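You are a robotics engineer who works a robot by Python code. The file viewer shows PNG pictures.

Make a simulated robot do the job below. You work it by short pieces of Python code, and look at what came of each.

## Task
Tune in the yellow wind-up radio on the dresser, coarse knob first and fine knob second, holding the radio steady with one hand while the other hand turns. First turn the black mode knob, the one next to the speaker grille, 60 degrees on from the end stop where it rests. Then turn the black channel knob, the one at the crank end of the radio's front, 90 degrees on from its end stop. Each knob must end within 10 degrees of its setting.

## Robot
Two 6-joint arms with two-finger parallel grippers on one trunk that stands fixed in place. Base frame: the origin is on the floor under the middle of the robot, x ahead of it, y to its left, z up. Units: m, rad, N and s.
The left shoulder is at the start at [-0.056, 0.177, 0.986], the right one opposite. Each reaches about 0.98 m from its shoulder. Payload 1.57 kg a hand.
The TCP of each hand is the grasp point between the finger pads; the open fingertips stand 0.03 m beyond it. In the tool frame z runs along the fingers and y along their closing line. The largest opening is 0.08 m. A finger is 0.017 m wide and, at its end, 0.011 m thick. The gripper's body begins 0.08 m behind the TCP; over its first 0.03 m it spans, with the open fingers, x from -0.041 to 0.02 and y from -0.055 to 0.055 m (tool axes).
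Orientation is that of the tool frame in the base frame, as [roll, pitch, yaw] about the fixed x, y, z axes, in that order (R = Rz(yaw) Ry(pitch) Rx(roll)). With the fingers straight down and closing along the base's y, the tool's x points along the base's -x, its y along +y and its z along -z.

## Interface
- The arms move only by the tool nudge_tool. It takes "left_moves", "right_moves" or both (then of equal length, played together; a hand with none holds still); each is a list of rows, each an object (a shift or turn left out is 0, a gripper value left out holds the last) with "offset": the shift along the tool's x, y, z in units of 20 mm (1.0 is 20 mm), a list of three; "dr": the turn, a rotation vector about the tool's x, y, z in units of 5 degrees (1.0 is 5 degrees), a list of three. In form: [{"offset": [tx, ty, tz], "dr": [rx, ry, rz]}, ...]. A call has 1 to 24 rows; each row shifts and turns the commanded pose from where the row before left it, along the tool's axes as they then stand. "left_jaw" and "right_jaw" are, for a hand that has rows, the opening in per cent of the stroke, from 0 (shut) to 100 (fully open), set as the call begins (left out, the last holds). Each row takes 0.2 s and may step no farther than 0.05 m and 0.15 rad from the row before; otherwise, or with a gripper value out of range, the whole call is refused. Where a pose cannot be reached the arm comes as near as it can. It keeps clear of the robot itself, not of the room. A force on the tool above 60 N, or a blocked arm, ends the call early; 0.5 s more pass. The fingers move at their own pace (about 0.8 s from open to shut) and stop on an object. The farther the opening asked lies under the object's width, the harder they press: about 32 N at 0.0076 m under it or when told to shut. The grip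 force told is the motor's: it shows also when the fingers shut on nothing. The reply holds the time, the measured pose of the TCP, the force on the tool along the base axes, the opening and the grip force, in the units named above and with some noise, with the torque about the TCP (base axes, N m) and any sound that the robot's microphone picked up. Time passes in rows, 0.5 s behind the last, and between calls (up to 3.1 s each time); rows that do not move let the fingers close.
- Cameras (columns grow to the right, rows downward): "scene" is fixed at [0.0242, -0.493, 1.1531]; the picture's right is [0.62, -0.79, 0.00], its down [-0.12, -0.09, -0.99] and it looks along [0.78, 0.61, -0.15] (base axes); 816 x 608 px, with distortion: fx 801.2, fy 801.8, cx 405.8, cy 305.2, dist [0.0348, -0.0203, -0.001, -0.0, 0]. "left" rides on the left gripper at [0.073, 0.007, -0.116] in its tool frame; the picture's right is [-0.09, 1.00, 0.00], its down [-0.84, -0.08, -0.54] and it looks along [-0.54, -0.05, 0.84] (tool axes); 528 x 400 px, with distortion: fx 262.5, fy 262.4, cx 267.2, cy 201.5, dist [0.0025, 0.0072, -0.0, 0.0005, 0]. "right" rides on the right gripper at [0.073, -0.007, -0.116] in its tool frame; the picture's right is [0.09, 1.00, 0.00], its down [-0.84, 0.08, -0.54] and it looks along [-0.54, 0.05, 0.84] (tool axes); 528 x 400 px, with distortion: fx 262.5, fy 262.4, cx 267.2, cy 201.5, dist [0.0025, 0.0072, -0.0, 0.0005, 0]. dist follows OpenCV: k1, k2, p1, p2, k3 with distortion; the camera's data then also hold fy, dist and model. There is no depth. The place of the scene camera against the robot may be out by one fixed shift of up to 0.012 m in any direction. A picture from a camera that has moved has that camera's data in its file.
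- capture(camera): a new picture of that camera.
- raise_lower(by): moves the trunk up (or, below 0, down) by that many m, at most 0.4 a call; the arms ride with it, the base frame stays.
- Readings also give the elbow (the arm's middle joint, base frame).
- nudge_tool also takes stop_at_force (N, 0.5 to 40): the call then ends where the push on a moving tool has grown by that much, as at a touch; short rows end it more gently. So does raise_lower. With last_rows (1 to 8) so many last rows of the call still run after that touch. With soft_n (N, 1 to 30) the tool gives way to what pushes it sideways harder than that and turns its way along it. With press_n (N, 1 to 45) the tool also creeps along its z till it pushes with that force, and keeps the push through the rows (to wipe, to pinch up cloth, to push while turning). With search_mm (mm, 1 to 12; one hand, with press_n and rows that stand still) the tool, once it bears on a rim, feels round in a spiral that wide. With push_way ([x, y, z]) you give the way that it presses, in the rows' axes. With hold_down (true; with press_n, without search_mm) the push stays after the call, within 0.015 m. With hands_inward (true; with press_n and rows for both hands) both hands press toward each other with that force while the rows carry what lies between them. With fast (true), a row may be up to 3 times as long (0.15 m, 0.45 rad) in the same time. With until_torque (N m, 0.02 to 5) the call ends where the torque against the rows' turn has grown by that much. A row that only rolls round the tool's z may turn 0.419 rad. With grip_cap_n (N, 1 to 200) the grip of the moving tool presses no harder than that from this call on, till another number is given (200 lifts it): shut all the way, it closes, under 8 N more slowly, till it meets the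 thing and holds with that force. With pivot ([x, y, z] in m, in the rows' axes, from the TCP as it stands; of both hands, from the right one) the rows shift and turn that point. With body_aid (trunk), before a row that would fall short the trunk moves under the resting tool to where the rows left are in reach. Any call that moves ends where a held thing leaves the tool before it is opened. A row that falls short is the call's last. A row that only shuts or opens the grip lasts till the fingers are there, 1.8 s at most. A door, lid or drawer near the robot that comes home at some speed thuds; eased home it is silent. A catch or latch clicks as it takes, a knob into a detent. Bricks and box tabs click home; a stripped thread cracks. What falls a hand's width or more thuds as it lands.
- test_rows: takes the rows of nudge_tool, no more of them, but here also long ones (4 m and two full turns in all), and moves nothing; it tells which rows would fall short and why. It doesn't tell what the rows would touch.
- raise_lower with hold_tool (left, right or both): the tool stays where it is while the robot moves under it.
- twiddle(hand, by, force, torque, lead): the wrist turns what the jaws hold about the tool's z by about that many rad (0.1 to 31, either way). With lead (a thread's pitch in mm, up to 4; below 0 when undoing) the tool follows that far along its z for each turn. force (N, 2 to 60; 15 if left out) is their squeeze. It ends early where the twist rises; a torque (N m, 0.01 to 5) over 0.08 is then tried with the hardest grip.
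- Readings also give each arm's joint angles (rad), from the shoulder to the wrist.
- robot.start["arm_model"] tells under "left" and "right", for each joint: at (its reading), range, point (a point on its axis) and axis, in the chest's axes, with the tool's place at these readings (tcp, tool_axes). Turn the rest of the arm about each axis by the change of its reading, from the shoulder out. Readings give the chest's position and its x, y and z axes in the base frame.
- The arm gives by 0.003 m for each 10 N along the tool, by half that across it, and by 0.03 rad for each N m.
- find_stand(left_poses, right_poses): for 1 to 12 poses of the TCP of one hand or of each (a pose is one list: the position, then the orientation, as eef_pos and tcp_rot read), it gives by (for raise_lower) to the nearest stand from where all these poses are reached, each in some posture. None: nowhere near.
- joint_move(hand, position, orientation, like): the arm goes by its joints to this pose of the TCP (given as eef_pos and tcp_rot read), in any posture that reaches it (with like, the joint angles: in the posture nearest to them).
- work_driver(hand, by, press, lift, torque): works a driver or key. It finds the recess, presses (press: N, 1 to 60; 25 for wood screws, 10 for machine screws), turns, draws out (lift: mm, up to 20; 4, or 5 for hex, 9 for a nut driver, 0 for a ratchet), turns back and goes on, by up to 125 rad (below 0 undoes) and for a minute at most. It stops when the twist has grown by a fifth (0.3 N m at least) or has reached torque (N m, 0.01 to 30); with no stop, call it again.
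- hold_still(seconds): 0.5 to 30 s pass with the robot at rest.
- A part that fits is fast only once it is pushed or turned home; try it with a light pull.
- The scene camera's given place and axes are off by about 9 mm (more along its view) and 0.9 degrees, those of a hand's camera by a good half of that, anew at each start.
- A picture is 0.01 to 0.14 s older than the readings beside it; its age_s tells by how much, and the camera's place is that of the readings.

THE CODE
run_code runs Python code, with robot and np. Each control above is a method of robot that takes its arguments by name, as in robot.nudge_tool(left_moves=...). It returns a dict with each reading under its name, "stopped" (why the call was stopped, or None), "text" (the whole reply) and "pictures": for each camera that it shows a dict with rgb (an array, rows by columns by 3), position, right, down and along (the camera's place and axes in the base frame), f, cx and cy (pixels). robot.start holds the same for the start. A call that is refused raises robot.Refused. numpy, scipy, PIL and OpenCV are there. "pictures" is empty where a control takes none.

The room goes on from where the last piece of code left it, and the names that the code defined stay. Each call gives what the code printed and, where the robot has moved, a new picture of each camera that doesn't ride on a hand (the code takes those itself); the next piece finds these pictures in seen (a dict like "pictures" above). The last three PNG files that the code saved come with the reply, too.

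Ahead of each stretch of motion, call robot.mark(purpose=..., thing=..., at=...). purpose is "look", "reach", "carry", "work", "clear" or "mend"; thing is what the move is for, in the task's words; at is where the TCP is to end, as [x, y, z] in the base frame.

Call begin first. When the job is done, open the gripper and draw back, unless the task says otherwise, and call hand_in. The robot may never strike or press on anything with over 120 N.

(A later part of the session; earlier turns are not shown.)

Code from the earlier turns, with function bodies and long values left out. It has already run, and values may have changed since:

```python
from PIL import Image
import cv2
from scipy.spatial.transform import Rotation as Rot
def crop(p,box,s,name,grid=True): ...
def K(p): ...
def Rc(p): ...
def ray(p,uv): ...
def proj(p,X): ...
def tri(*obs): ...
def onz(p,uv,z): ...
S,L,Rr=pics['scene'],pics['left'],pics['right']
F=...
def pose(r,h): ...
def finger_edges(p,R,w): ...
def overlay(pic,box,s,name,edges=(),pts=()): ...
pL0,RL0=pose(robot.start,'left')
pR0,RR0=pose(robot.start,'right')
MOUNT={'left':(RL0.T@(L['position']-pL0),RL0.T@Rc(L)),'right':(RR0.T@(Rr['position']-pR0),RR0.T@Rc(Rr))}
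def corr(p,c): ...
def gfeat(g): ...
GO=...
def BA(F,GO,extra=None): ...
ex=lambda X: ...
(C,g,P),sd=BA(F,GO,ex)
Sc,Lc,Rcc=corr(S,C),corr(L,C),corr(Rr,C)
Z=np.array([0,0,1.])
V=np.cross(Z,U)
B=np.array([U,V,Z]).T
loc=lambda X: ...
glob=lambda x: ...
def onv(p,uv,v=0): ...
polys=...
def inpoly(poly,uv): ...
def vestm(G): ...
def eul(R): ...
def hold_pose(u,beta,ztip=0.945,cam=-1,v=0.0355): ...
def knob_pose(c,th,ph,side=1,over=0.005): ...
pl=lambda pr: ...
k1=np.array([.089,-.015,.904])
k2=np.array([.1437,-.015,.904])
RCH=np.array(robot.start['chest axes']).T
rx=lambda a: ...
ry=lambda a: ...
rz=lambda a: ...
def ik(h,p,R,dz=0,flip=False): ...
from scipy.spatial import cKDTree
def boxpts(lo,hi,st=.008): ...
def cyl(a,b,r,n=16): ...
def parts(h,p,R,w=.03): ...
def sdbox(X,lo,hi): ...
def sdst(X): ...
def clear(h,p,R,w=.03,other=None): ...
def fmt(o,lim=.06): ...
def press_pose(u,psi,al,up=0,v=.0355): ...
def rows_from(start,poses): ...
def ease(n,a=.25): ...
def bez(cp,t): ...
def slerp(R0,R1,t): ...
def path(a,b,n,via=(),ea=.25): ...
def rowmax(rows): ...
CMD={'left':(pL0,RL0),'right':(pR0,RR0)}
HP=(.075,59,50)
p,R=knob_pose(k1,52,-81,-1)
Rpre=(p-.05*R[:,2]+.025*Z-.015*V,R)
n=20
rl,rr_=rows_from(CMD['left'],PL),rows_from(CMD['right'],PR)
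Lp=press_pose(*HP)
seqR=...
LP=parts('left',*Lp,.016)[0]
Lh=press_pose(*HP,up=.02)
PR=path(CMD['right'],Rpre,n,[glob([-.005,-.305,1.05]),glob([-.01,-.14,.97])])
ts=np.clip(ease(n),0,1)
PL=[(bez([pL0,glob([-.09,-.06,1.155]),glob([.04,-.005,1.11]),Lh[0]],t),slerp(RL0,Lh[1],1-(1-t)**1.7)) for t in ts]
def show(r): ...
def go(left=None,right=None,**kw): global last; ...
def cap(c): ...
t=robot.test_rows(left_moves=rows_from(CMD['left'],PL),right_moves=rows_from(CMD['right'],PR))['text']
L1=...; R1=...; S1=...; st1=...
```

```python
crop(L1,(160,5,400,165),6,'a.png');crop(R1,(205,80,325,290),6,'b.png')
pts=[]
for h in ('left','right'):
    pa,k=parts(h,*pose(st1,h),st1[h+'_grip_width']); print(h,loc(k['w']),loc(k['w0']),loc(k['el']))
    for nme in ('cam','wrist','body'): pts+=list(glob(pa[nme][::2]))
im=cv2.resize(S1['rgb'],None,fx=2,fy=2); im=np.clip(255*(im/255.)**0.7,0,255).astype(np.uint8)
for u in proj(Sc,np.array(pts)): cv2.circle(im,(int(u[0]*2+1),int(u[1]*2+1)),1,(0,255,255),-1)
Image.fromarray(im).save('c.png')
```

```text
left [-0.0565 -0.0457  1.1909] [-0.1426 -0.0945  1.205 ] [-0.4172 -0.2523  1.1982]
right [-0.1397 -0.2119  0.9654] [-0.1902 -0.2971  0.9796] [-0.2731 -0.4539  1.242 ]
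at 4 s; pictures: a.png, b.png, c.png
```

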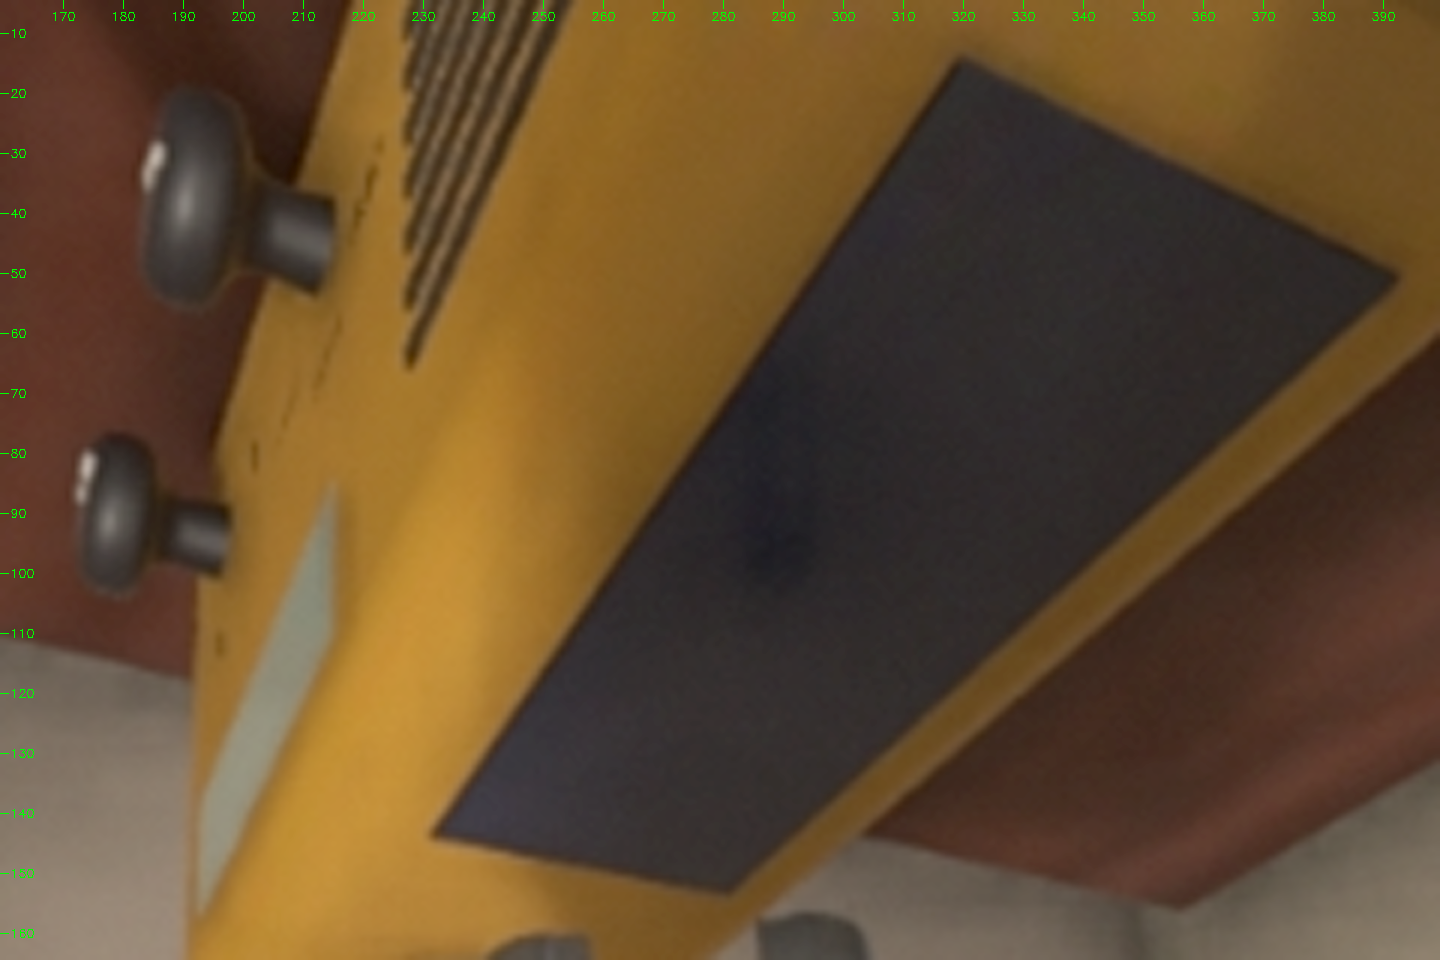

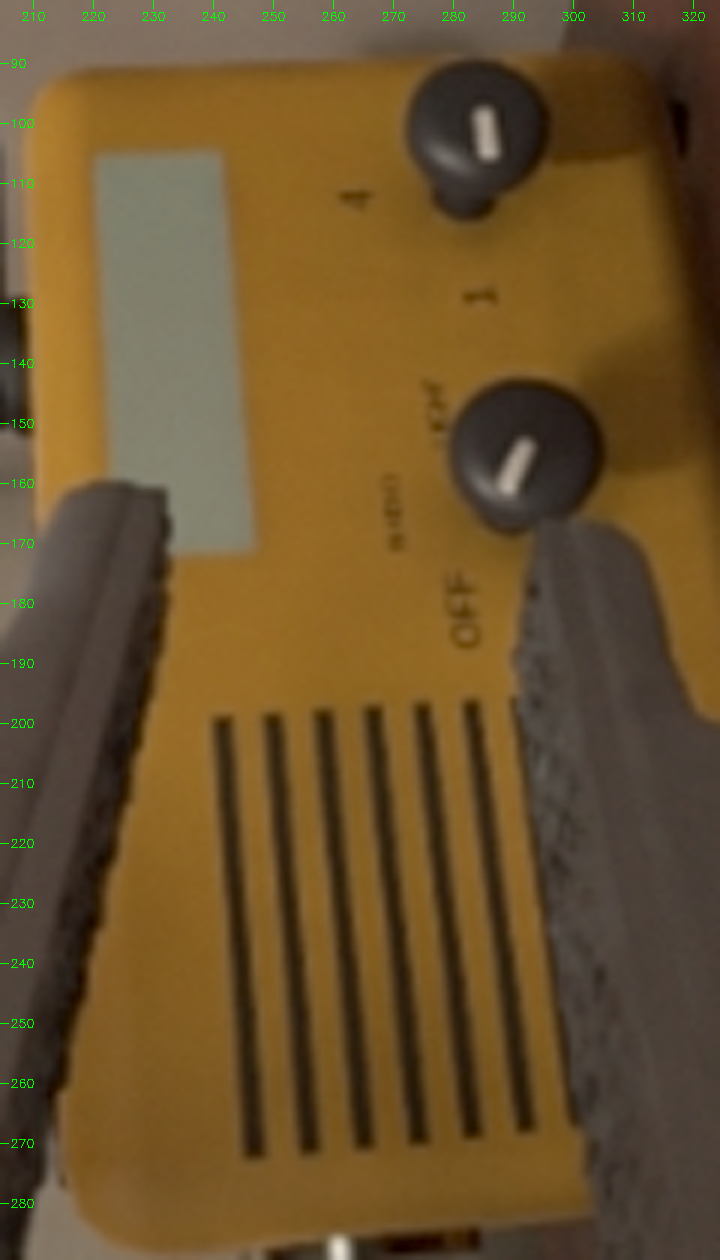

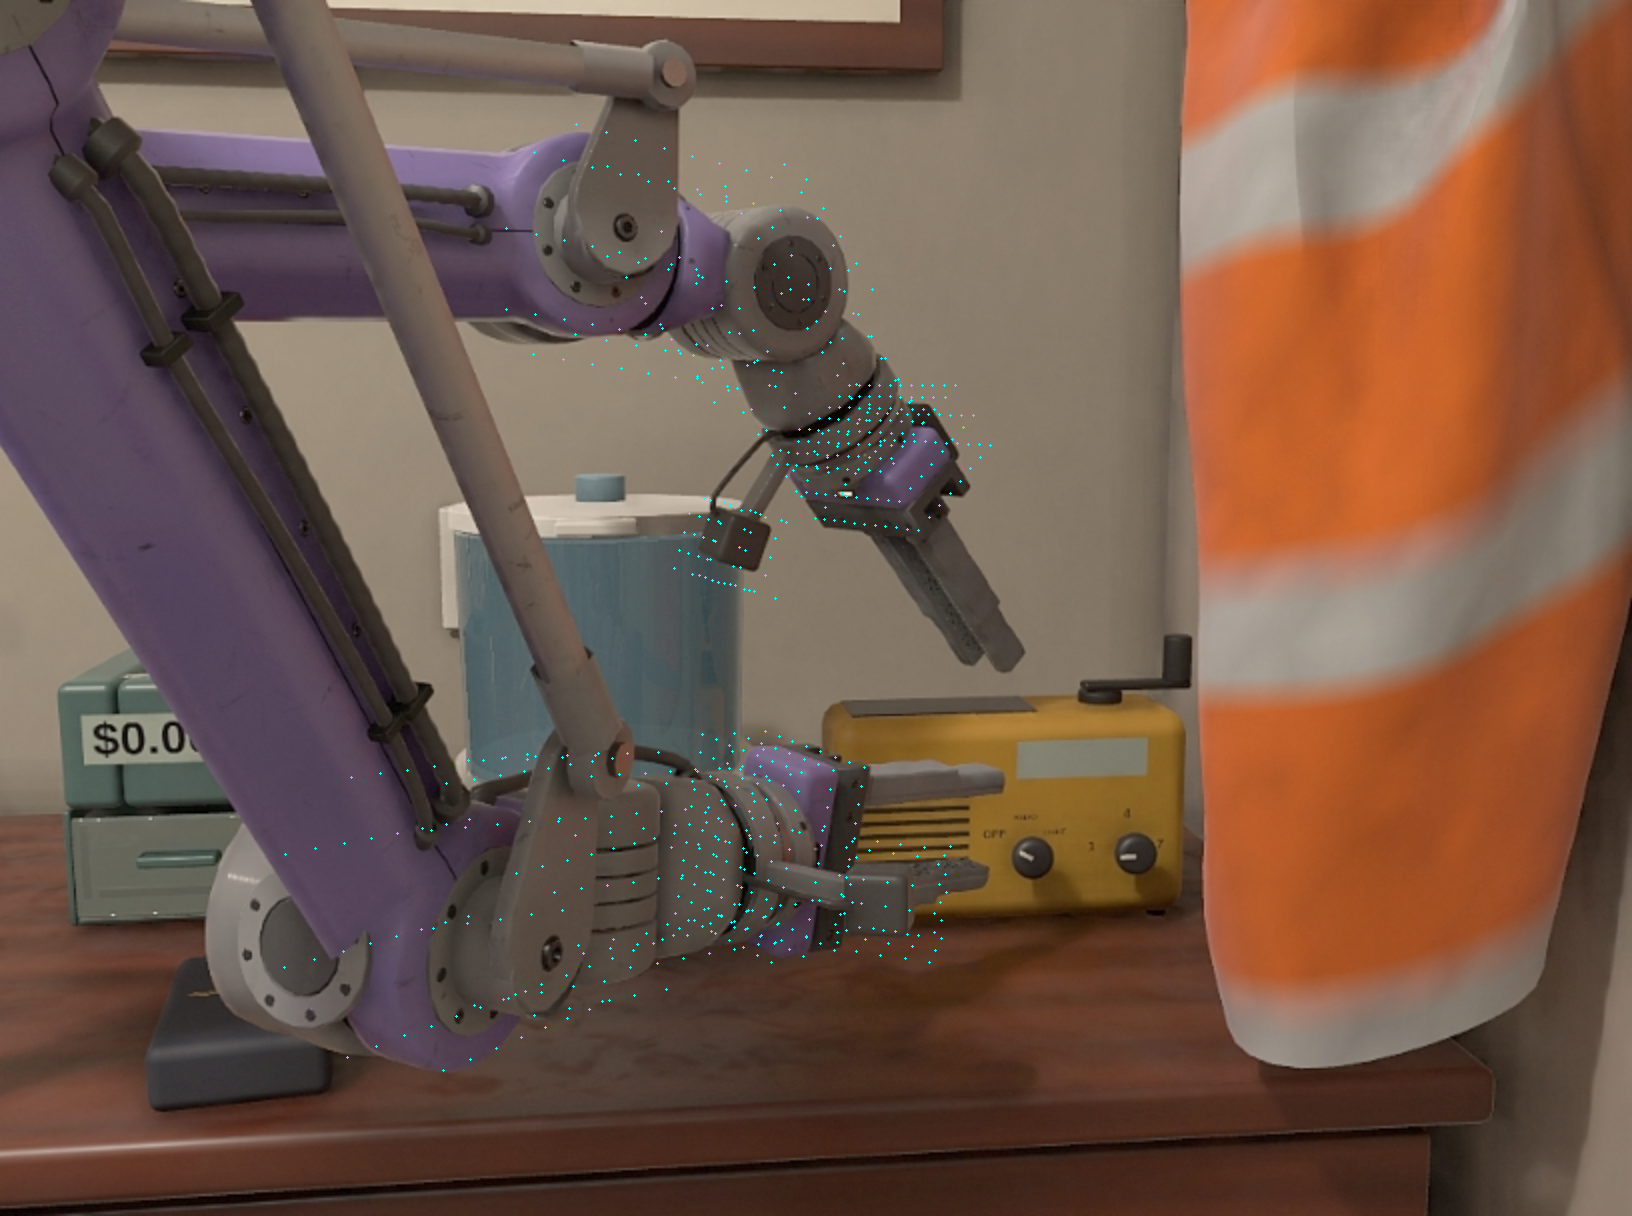

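```python
F['panelFL']+=[(L1,(319.3,13.8))];F['panelBL']+=[(L1,(393,50.7))];F['panelBR']+=[(L1,(281,153.6))]
F['panelFR']=[(S,(518.5,354.8)),(L1,(230.8,143.8))]
F['grTL']+=[(R1,(247,272.5))]; F['grTR']=[(S,(484.4,383.6)),(R1,(241.6,198.8)),(L1,(227.5,66))]
F['dispTR']+=[(R1,(220,105)),(L1,(193,157.5))];F['dispBR']+=[(R1,(241.3,104.5))]
F['dispBL']=[(S,(507.8,389)),(R1,(247.3,171.4)),(L1,(215.2,84))]
F['4']+=[(R1,(263.8,112.5))]
F['1']=[(S,(545.2,423)),(R1,(284.3,128.7)),(L1,(202,80.5))]
F['mark2']+=[(R1,(285.4,101.6)),(L1,(173.6,84.2))]
F['mark1']=[(S,(512.8,427.5)),(R1,(290.5,157.1)),(L1,(185,32.2))]
F['k1']=[(S,(515.8,428.3)),(R1,(292.2,154.6)),(L1,(191.6,37.5))]
F['k2']=[(S,(567.4,426.2)),(R1,(284,100.8)),(L1,(179,90.4))]
def ex(X):
    r=[(X['panelFL'][2]-X[k][2])/.0003 for k in ('panelBL','panelBR','panelFR')]+[*((X['grTL']-X['grBL'])[:2]/.0003),*((X['dispTR']-X['dispBR'])[:2]/.0003)]
    return r+[(X['k1'][2]-X['k2'][2])/.0002,(X['grTL'][2]-X['grTR'][2])/.0002,(X['dispBL'][2]-X['dispBR'][2])/.0002]
for k in ('k1','k2'): print(k,loc(tri(*[(corr(p,C),uv) for p,uv in F[k]])[0]),tri(*[(corr(p,C),uv) for p,uv in F[k]])[1])
(C2,g2,P2),sd=BA(F,GO,ex)
print(C2,g2)
for k in P2: print(k,loc(P2[k]),sd[2][k])
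print('right cam ray only',onv(corr(R1,C2),(292.2,154.6),loc(P2['k1'])[1]),onv(corr(R1,C2),(284,100.8),loc(P2['k2'])[1]))
```

```text
k1 [ 0.091  -0.0136  0.9028] [0.0007915730129944528, 0.0007435845607464191, 0.00027551925087416503]
k2 [ 0.1458 -0.0132  0.9029] [0.0006039515818464972, 0.000569218694683296, 0.00045751401054344205]
cost 21.198508507667434 216 77 2.305968908426377
{'scene': array([-0.0052,  0.0023,  0.0169,  0.0071,  0.001 ,  0.0018]), 'left': array([-0.0025,  0.0025, -0.0044,  0.0055, -0.0027, -0.0075]), 'right': array([ 0.0045, -0.0024,  0.0002, -0.0051, -0.0023,  0.0015])} [ 0.0192 -0.0891  0.0184  0.0336 -0.069   0.0407  0.0082  0.03  ]
panelFL [0.0014 0.0169 0.9734] [0.0004 0.0003 0.0004]
panelBL [0.0012 0.0563 0.9735] [0.0006 0.0004 0.0004]
panelBR [0.1012 0.0572 0.9734] [0.0009 0.0004 0.0004]
grTL [0.0013 0.0013 0.9475] [0.001  0.0009 0.0003]
grBL [0.0012 0.0013 0.8982] [0.001  0.0009 0.0008]
dispTR [0.1566 0.0026 0.9606] [0.0007 0.0004 0.0004]
dispBR [0.1566 0.0025 0.9406] [0.0007 0.0004 0.0004]
4 [0.1464 0.0024 0.9201] [0.0017 0.0007 0.0006]
7 [0.1655 0.0033 0.9024] [0.0029 0.0015 0.0014]
mark2 [ 0.1409 -0.0183  0.9029] [0.0007 0.0004 0.0005]
panelFR [0.1011 0.0174 0.9735] [0.0008 0.0004 0.0004]
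grTR [0.0618 0.0022 0.9475] [0.0005 0.0003 0.0003]
dispBL [0.0862 0.0019 0.9406] [0.0006 0.0004 0.0004]
1 [0.1275 0.0023 0.9027] [0.0008 0.0004 0.0005]
mark1 [ 0.0867 -0.0186  0.9056] [0.0006 0.0004 0.0004]
k1 [ 0.0914 -0.0136  0.9028] [0.0006 0.0004 0.0004]
k2 [ 0.1466 -0.0129  0.9028] [0.0007 0.0004 0.0004]
right cam ray only [ 0.0915 -0.0136  0.9027] [ 0.1463 -0.0129  0.9027]
at 4 s; pictures: none, as the robot has not moved
```

```python
C=C2;P=P2
Sc,Lc,Rcc,L1c=corr(S,C),corr(L,C),corr(Rr,C),corr(L1,C)
U=(P['dispTR']-P['grTL'])+(P['panelFR']-P['panelFL'])+(P['panelBR']-P['panelBL']);U[2]=0;U/=np.linalg.norm(U); V=np.cross(Z,U)
O=P['grTL']*[1,1,0]; B=np.array([U,V,Z]).T
k1,k2=loc(P['k1']),loc(P['k2']); print(np.degrees(np.arctan2(V[1],V[0])),k1,k2,loc(P['panelFL']),loc(P['panelBR']))
polys['scene'][0:1]=[(594,-400),(593,0),(590,100)]
VV=[(Sc,polys['scene']),(Lc,polys['left']),(Rcc,polys['right']),(L1c,[(-3000,-300),(-60,20),(0,58),(22,78),(39,100),(49,122),(46,150),(40,200),(29,260),(14,320),(0,368),(-100,900),(-3000,3000)])]
def vestm(G):
    X=glob(G); m=[]
    for p,po in VV:
        Y=(X-p['position'])@Rc(p); uv=Y[:,:2]/Y[:,2:]*p['f']+[p['cx'],p['cy']]
        m.append((inpoly(po,uv)&(Y[:,2]>0))|((p is L1c)&(Y[:,2]<.06)))
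    return np.array(m).T
G=np.array(np.meshgrid(np.arange(0,.27,.004),np.arange(-.45,-.08,.004),np.arange(.86,1.4,.01))).reshape(3,-1).T
GV=G[vestm(G).all(1)];VEST=cKDTree(GV)
for z in (.9,.95,1.0,1.1,1.2): A=GV[np.isclose(GV[:,2],z)]; print(z,A.min(0),A.max(0))
def parts(h,p,R,w=.03):
    T=lambda X:loc(p+X@R.T); k=ik(h,p,R)
    fing=np.concatenate([boxpts([-.0085,w/2,-.005],[.0085,w/2+.011,.03],.004),boxpts([-.009,w/2,-.09],[.009,w/2+.015,-.005])]); fing=np.r_[fing,fing*[1,-1,1]]
    body=np.r_[boxpts([-.02,-.04,-.12],[.02,.04,-.078]),boxpts([-.041,-.025,-.12],[0,.025,-.078]),cyl(np.array([0,0,-.115]),np.array([0,0,-.2]),.033)]
    cam=MOUNT[h][0]+boxpts([-.014,-.014,-.022],[.014,.02,.002])@MOUNT[h][1].T
    e=(k['w']-k['w0'])/.1; up=RCH[:,2]; rt=np.cross(e,up); a6=np.cross(e,R[:,2]);a6/=np.linalg.norm(a6)
    lev=np.r_[cyl(k['w0']-.065*rt,k['w0']+.065*rt,.03),cyl(k['w0']+.055*rt,k['w0']+.055*rt+.08*up,.015),cyl(k['w0']+.055*rt+.065*up,k['el']+.055*rt+.065*up,.013)]
    return dict(fing=T(fing),body=T(body),cam=T(cam),wrist=loc(np.r_[cyl(k['w0']-.04*e,k['w'],.042),cyl(k['w']-.042*a6,k['w']+.042*a6,.036)]),lever=loc(lev),fore=loc(cyl(k['el'],k['w0'],.042))),k
Lp=press_pose(*HP); LP=parts('left',*Lp,.016)[0]; print(fmt(clear('left',*Lp,.016)))
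for k,th,phs in ((k1,50,(-82,-67,-52,-37,-22)),(k2,64,(-84,-70,-57,-44,-32,-24)),(k2,68,(-84,-70,-57,-44,-32,-24))):
    for ph in phs:
        pr=knob_pose(k,th,ph,-1,.006); print(round(k[0],3),th,ph,fmt(clear('right',*pr,.03,LP)))
```

```text
45.7784038209366 [ 0.09   -0.0156  0.9028] [ 0.1452 -0.0154  0.9028] [0.0002 0.0155 0.9734] [0.1004 0.0551 0.9734]
0.9 [ 0.144 -0.254  0.9  ] [ 0.268 -0.126  0.9  ]
0.95 [ 0.112 -0.274  0.95 ] [ 0.268 -0.114  0.95 ]
1.0 [ 0.092 -0.29   1.   ] [ 0.268 -0.11   1.   ]
1.1 [ 0.068 -0.322  1.1  ] [ 0.268 -0.11   1.1  ]
1.2 [ 0.044 -0.354  1.2  ] [ 0.268 -0.118  1.2  ]
steam:29(body) radio:1(fing) D=0.621 q=[-0.26  0.77  1.46 -0.07  0.73  0.04]
0.09 50 -82 table:10(body) steam:38(body) radio:5(fing) book:57(lever) other:52(fing) D=0.466 q=[-0.22  0.77  2.35 -1.71  0.29  0.24]
0.09 50 -67 table:12(fing) steam:38(body) radio:5(fing) other:54(fing) D=0.471 q=[-0.2   0.68  2.23 -0.97  0.28 -0.32]
0.09 50 -52 vest:50(cam) table:14(fing) steam:46(body) radio:5(fing) other:55(fing) D=0.488 q=[-0.17  0.63  2.11 -0.33  0.36 -0.76]
0.09 50 -37 vest:36(cam) table:17(fing) radio:5(fing) other:42(body) D=0.513 q=[-0.12  0.62  1.98  0.07  0.51 -0.98]
0.09 50 -22 vest:24(cam) table:21(fing) radio:5(fing) other:43(body) D=0.545 q=[-0.07  0.66  1.86  0.33  0.7  -1.05]
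0.145 64 -84 table:9(body) steam:42(body) radio:5(fing) book:52(lever) D=0.520 q=[-0.23  0.88  2.21 -1.66  0.55  0.17]
0.145 64 -70 vest:56(cam) table:13(fing) steam:44(body) radio:5(fing) other:42(wrist) D=0.525 q=[-0.22  0.79  2.1  -1.22  0.53 -0.1 ]
0.145 64 -57 vest:44(cam) table:14(fing) steam:59(body) radio:5(fing) other:32(body) D=0.540 q=[-0.19  0.75  1.97 -0.81  0.55 -0.37]
0.145 64 -44 vest:28(cam) table:16(fing) radio:5(fing) other:30(body) D=0.563 q=[-0.15  0.74  1.84 -0.43  0.62 -0.6 ]
0.145 64 -32 vest:12(cam) table:19(fing) radio:5(fing) other:20(wrist) D=0.590 q=[-0.11  0.78  1.71 -0.15  0.73 -0.76]
0.145 64 -24 vest:2(cam) table:21(fing) radio:5(fing) other:30(body) D=0.611 q=[-0.08  0.83  1.61  0.01  0.82 -0.83]
0.145 68 -84 table:10(body) steam:30(body) radio:5(fing) book:47(lever) other:59(fing) D=0.530 q=[-0.25  0.9   2.18 -1.64  0.64  0.15]
0.145 68 -70 table:13(fing) steam:38(body) radio:5(fing) other:25(wrist) D=0.534 q=[-0.24  0.81  2.07 -1.25  0.62 -0.08]
0.145 68 -57 vest:55(cam) table:14(fing) steam:56(body) radio:5(fing) other:19(wrist) D=0.549 q=[-0.21  0.77  1.94 -0.87  0.63 -0.31]
0.145 68 -44 vest:37(cam) table:16(fing) radio:5(fing) other:14(wrist) D=0.573 q=[-0.17  0.76  1.8  -0.52  0.69 -0.52]
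0.145 68 -32 vest:19(cam) table:19(fing) radio:5(fing) other:5(wrist) D=0.601 q=[-0.13  0.81  1.66 -0.24  0.79 -0.68]
0.145 68 -24 vest:7(cam) table:22(fing) radio:5(fing) other:19(wrist) D=0.622 q=[-0.1   0.87  1.56 -0.07  0.87 -0.76]
at 4 s; pictures: none, as the robot has not moved
```

```python
TH1,PH1=50,-82
Gp=knob_pose(k1,TH1,PH1,-1,.006)
PR=path(CMD['right'],Gp,8,[Gp[0]-.046*Gp[1][:,2]-.006*V+.003*Z,Gp[0]-.03*Gp[1][:,2]])
PL=path(CMD['left'],press_pose(*HP,up=.0025,v=.0358),8)
def knobclear(pr,w,k):
    X=parts('right',*pr,w)[0]['fing']-k; 
    t=np.linspace(0,2*np.pi,40); rim=np.c_[.011*np.cos(t),.005*np.sin(t)]
    return cKDTree(rim).query(np.c_[np.hypot(X[:,0],X[:,2]),X[:,1]])[0].min()
print([round(knobclear(a,.035,k1)*1000,1) for a in PR])
robot.mark(purpose='reach',thing='black mode knob (right hand) and top of the yellow radio (left hand)',at=[float(x) for x in Gp[0]])
r=go(PL,PR)
if r['stopped'] is None:
    robot.mark(purpose='work',thing='hold the yellow radio steady',at=[float(x) for x in Lp[0]])
    r=go([CMD['left']]*4,press_n=14,push_way=[.45,0,.89],hold_down=True)
L2,R2=cap('left'),cap('right'); st2=r
overlay(corr(L2,C),(120,0,440,240),4,'a.png',pts=[P[k] for k in P])
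overlay(corr(R2,C),(170,60,350,300),5,'b.png',pts=[P[k] for k in P])
```

```text
[np.float64(48.7), np.float64(41.9), np.float64(33.8), np.float64(25.6), np.float64(17.1), np.float64(9.2), np.float64(6.6), np.float64(6.6)]
stopped: None
time: 6.6
left_eef_pos: [0.7479, -0.0219, 1.0045]
left_tcp_rot: [3.139, 0.695, 2.91]
left_ft_force: [-0.2, 0.2, -0.5]
left_wrist_torque: [-0.01, -0.02, -0.07]
left_grip_width: 0.0161
left_gripper_force: 0.1
left_joint angles: [-0.257, 0.77, 0.0, 1.456, -0.066, 0.733, 0.044]
left_elbow: [0.2077, 0.115, 1.1964]
right_eef_pos: [0.7123, -0.0705, 0.9047]
right_tcp_rot: [-1.686, 0.088, -1.652]
right_ft_force: [-0.5, 0.6, -0.7]
right_wrist_torque: [-0.02, 0.01, 0.01]
right_grip_width: 0.0355
right_gripper_force: 0.1
right_joint angles: [-0.216, 0.771, 0.0, 2.346, -1.686, 0.29, 0.209]
right_elbow: [0.2102, -0.1283, 1.1932]
left joints allow a turn about the tool's z of: [2.967, -2.967]
right joints allow a turn about the tool's z of: [2.793, -3.142]
trunk travel left (down, up): [-0.269, 0.058]
chest position: [-0.0861, 0.0005, 0.9899]
chest axes: [[0.9892, 0.0, -0.1466], [0.0, 1.0, 0.0], [0.1466, 0.0, 0.9892]]
left err mm [ 0.0415 -0.3083 -0.045 ] deg [0.0053 0.2125 0.0476] F [-0.2828  0.0038 -0.5   ] T [ 0.0068 -0.0213 -0.07  ]
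right err mm [ 0.6824  0.2597 -0.644 ] deg [-0.3594  0.2919 -0.1149] F [-0.7768  0.0813 -0.7   ] T [-0.0213 -0.0068  0.01  ]
stopped: None
time: 7.5
left_eef_pos: [0.748, -0.0219, 1.0023]
left_tcp_rot: [3.141, 0.707, 2.907]
left_ft_force: [1.0, 0.1, 16.0]
left_mean force: [-0.31, 0.28, 8.62]
left_still pressing with: 14
left_wrist_torque: [-0.05, -0.19, 0.05]
left_grip_width: 0.0161
left_gripper_force: 0.1
left_joint angles: [-0.257, 0.768, 0.0, 1.477, -0.066, 0.724, 0.042]
left_elbow: [0.2086, 0.1147, 1.1969]
right_eef_pos: [0.711, -0.0715, 0.9054]
right_tcp_rot: [-1.684, 0.088, -1.652]
right_ft_force: [0.2, 0.3, 0.2]
right_mean force: [-0.35, -0.19, -0.21]
right_wrist_torque: [0.01, 0.02, -0.04]
right_grip_width: 0.0355
right_gripper_force: 0.0
right_joint angles: [-0.216, 0.773, 0.0, 2.347, -1.686, 0.29, 0.209]
right_elbow: [0.2102, -0.1283, 1.1932]
left joints allow a turn about the tool's z of: [2.967, -2.967]
trunk travel left (down, up): [-0.269, 0.058]
chest position: [-0.0874, 0.0007, 0.991]
chest axes: [[0.9894, 0.0, -0.1453], [0.0, 1.0, -0.0001], [0.1453, 0.0001, 0.9894]]
left err mm [ 0.1132 -0.2386 -2.245 ] deg [ 0.2831 -0.4227 -0.1976] F [ 0.6469  0.7691 16.    ] T [ 0.0967 -0.171   0.05  ]
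right err mm [ 0.4482 -1.3636  0.056 ] deg [-0.2865  0.204  -0.1251] F [-0.0659  0.3545  0.2   ] T [-0.0068  0.0213 -0.04  ]
at 8 s; pictures: scene, a.png, b.png
```

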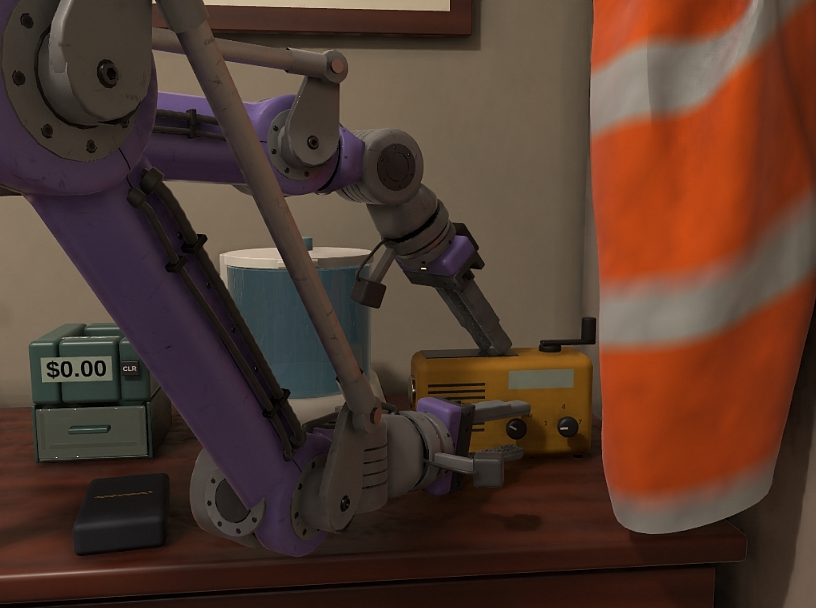

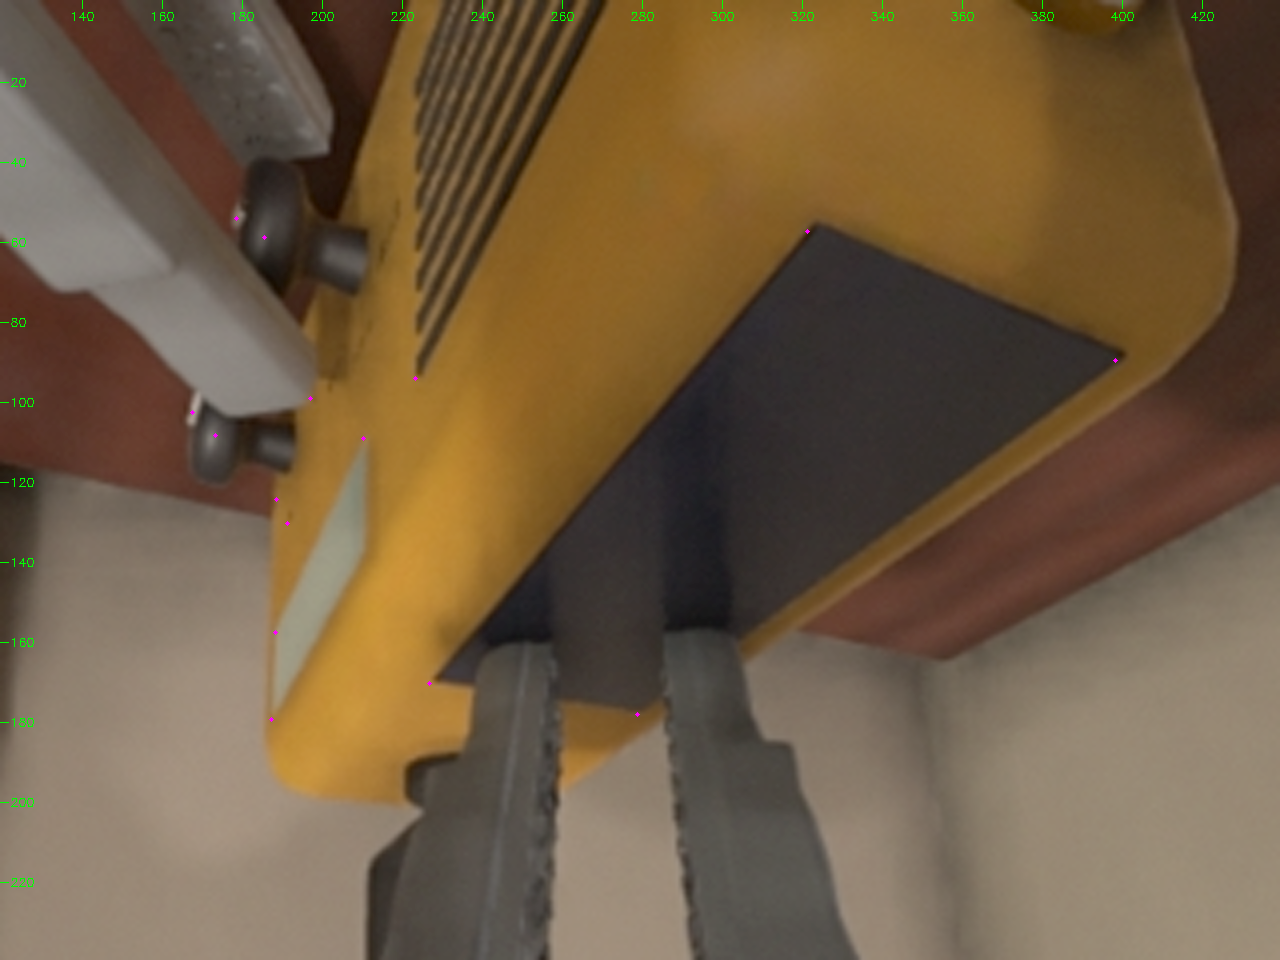

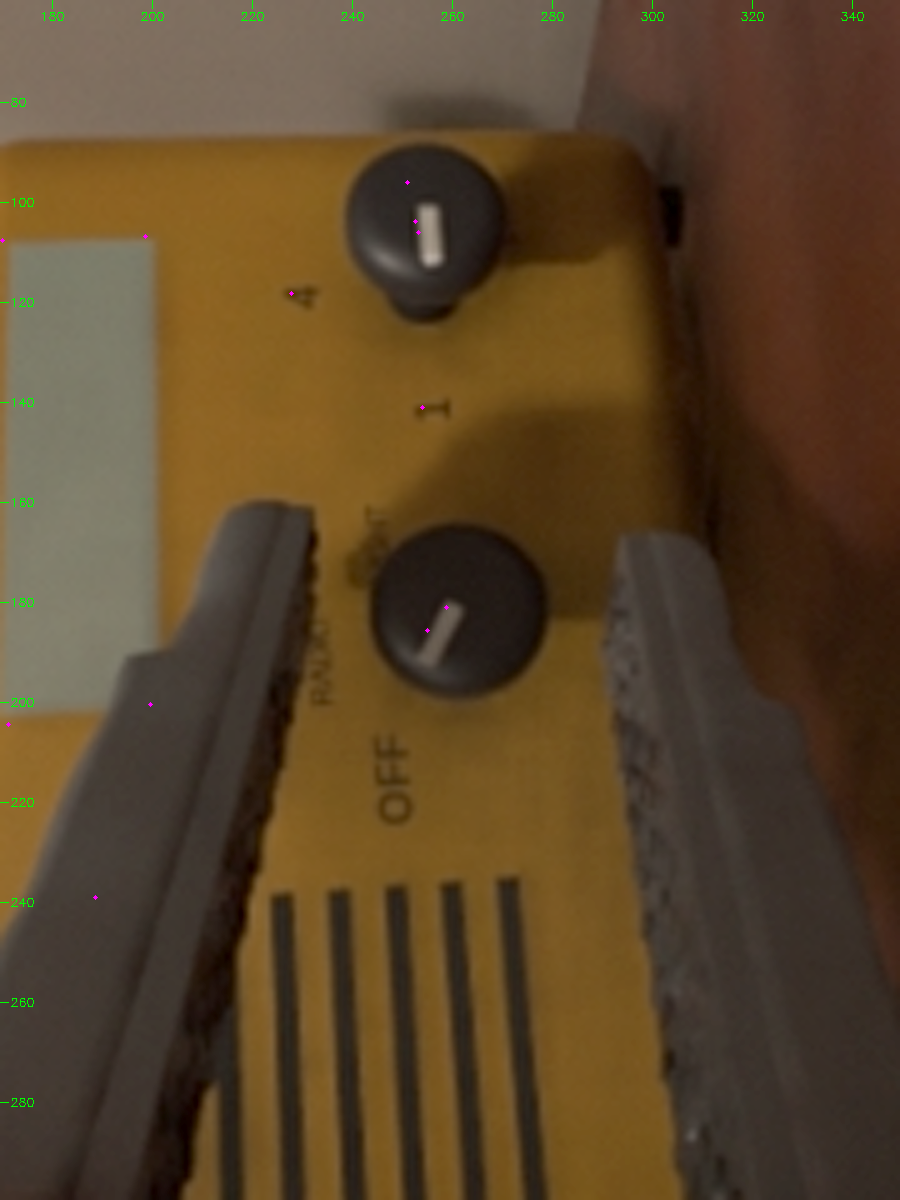

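```python
robot.mark(purpose='work',thing='black mode knob',at=[float(x) for x in knob_pose(k1,TH1,PH1+60,-1,.006)[0]])
r=go(right=[CMD['right']]*2,right_jaw=0,grip_cap_n=15)
L3,R3=cap('left'),cap('right'); st3=r
p,R=pose(r,'right'); print('knob in tool',R.T@(P['k1']-p))
fe=finger_edges(p,R,r['right_grip_width'])
overlay(corr(L3,C),(120,0,280,140),7,'a.png',fe,pts=[P[k] for k in P])
overlay(corr(R3,C),(190,80,330,250),6,'b.png',fe,pts=[P[k] for k in P])
```

```text
stopped: None
time: 8.9
left_eef_pos: [0.748, -0.0219, 1.0023]
left_tcp_rot: [3.141, 0.707, 2.907]
left_ft_force: [-0.3, 1.3, 14.3]
left_mean force: [0.15, 0.39, 14.92]
left_still pressing with: 14
left_wrist_torque: [-0.02, -0.23, 0.02]
left_grip_width: 0.0161
left_gripper_force: 0.0
left_joint angles: [-0.257, 0.768, 0.0, 1.477, -0.066, 0.724, 0.042]
left_elbow: [0.2086, 0.1147, 1.1969]
right_eef_pos: [0.7114, -0.0713, 0.9058]
right_tcp_rot: [-1.676, 0.087, -1.652]
right_ft_force: [1.1, -2.1, 1.1]
right_mean force: [0.17, -0.42, 0.58]
right_wrist_torque: [-0.05, 0.02, 0.02]
right_grip_width: 0.0215
right_gripper_force: 12.6
right_joint angles: [-0.218, 0.775, 0.0, 2.347, -1.707, 0.293, 0.229]
right_elbow: [0.2111, -0.1273, 1.1942]
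right joints allow a turn about the tool's z of: [2.793, -3.142]
trunk travel left (down, up): [-0.269, 0.058]
chest position: [-0.0875, 0.0006, 0.9909]
chest axes: [[0.9894, 0.0, -0.1453], [0.0, 1.0, 0.0], [0.1453, 0.0, 0.9894]]
left err mm [ 0.1132 -0.2386 -2.245 ] deg [ 0.2831 -0.4227 -0.1976] F [-1.1217  0.7224 14.3   ] T [ 0.1461 -0.1788  0.02  ]
right err mm [ 0.5954 -0.9413  0.456 ] deg [-0.0393 -0.1841 -0.1657] F [ 2.2529 -0.7378  1.1   ] T [-0.0498 -0.0205  0.02  ]
knob in tool [-0.0011  0.0006  0.0242]
at 9 s; pictures: scene, a.png, b.png
```

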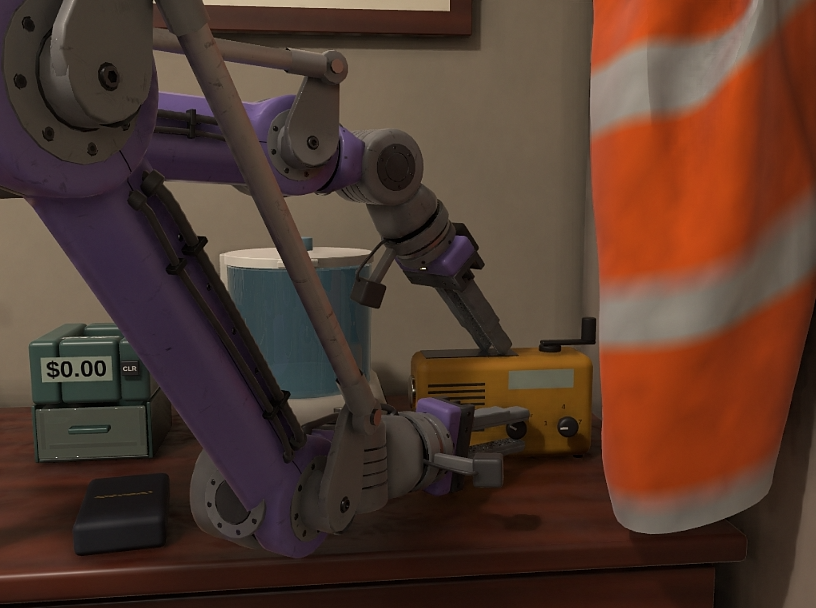

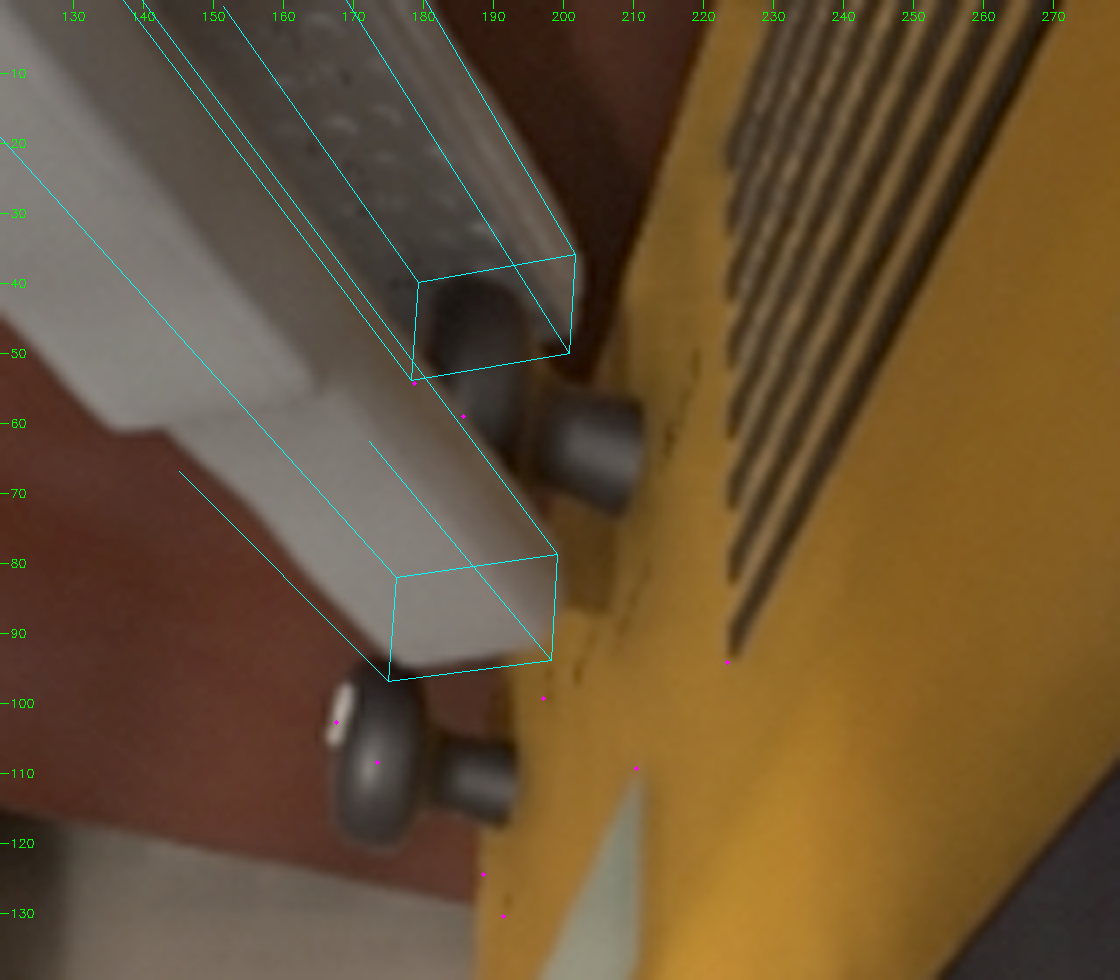

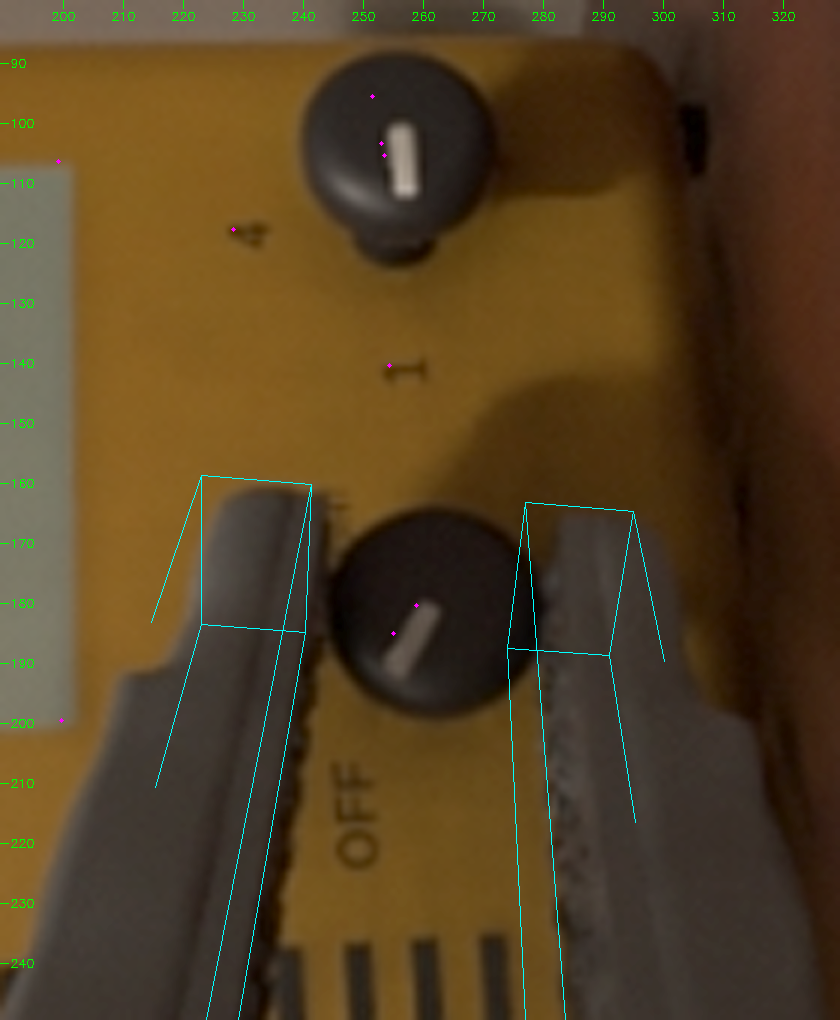

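```python
def pointer(pic,k,name=None):
    # rectify the knob's front plane and measure the white mark's direction (deg clockwise from up)
    p=corr(pic,C); s=np.linspace(-.028,.028,449); uu,zz=np.meshgrid(s,-s)
    X=glob(np.c_[k[0]+uu.ravel(),np.full(uu.size,k[1]-.0052),k[2]+zz.ravel()])
    m=proj(p,X).reshape(449,449,2).astype(np.float32); im=cv2.remap(pic['rgb'],m[...,0],m[...,1],cv2.INTER_CUBIC)
    b=im[...,2].astype(float)*(np.hypot(uu,zz)<.0115); lo=np.median(b[np.hypot(uu,zz)<.009]); mk=(b>(lo+b.max())/2).astype(np.uint8)
    n,lab=cv2.connectedComponents(mk); mk=lab==lab.ravel()[b.argmax()]
    Q=np.c_[uu[mk],zz[mk]]; c=Q.mean(0); d=np.linalg.svd(Q-c,full_matrices=False)[2][0]; d*=np.sign(d@c)
    im=np.clip(255*(im/255.)**.7,0,255).astype(np.uint8)
    return float(np.degrees(np.arctan2(d[0],d[1]))),c*1000,im
print('before',[pointer(p,k)[:2] for p in (S,R1,R2,R3) for k in (k1,k2)])
PR=[knob_pose(k1,TH1,PH1+60*t,-1,.006) for t in ease(16)]
r=go(right=PR,stop_at_force=16)
L4,R4=cap('left'),cap('right'); st4=r
print(pointer(R4,k1)[:2])
Image.fromarray(np.hstack([pointer(R3,k1)[2],pointer(R4,k1)[2]])).save('c.png')
overlay(corr(L4,C),(0,0,528,400),2,'a.png',pts=[P[k] for k in P])
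overlay(corr(R4,C),(0,0,528,400),2,'b.png',pts=[P[k] for k in P])
```

```text
before [(-59.08254856334832, array([-5.0076,  2.8805])), (-91.50025800280373, array([-5.8385, -0.0822])), (-60.74768886426992, array([-5.6252,  3.2676])), (-88.17573046563244, array([-5.8878, -0.0477])), (-55.24827618950077, array([-5.7463,  1.7713])), (-89.61186403805418, array([-6.2728, -1.343 ])), (-58.407247232436575, array([-5.7744,  1.1674])), (-90.72109277136745, array([-6.4341, -1.8257]))]
stopped: None
time: 12.4
left_eef_pos: [0.748, -0.0219, 1.0023]
left_tcp_rot: [3.139, 0.706, 2.909]
left_ft_force: [-1.4, -0.7, 13.0]
left_still pressing with: 14
left_wrist_torque: [-0.05, -0.14, 0.02]
left_grip_width: 0.0161
left_gripper_force: 0.1
left_joint angles: [-0.257, 0.768, 0.0, 1.475, -0.066, 0.724, 0.042]
left_elbow: [0.2086, 0.1147, 1.1969]
right_eef_pos: [0.7182, -0.0782, 0.9198]
right_tcp_rot: [-2.658, 0.636, -2.035]
right_ft_force: [-0.1, 1.7, -3.6]
right_wrist_torque: [0.0, 0.02, 0.1]
right_grip_width: 0.0214
right_gripper_force: 15.4
right_joint angles: [-0.066, 0.66, 0.0, 1.861, 0.335, 0.7, -1.058]
right_elbow: [0.1914, -0.1631, 1.223]
right joints allow a turn about the tool's z of: [4.014, -1.92]
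trunk travel left (down, up): [-0.269, 0.058]
chest position: [-0.0872, 0.0007, 0.9909]
chest axes: [[0.9893, 0.0, -0.1456], [0.0, 1.0, -0.0001], [0.1456, 0.0001, 0.9893]]
heard: click
left err mm [ 0.1132 -0.2386 -2.245 ] deg [ 0.3291 -0.3283 -0.009 ] F [-0.5151 -1.4781 13.    ] T [ 0.0618 -0.1352  0.02  ]
right err mm [-1.0381 -1.1436 -0.0316] deg [-0.1602  0.0338  0.2347] F [-1.2573  1.1486 -3.6   ] T [-0.0139  0.0143  0.1   ]
(0.2956402530265237, array([-2.6721,  5.6228]))
at 12 s; pictures: scene, c.png, a.png, b.png
```

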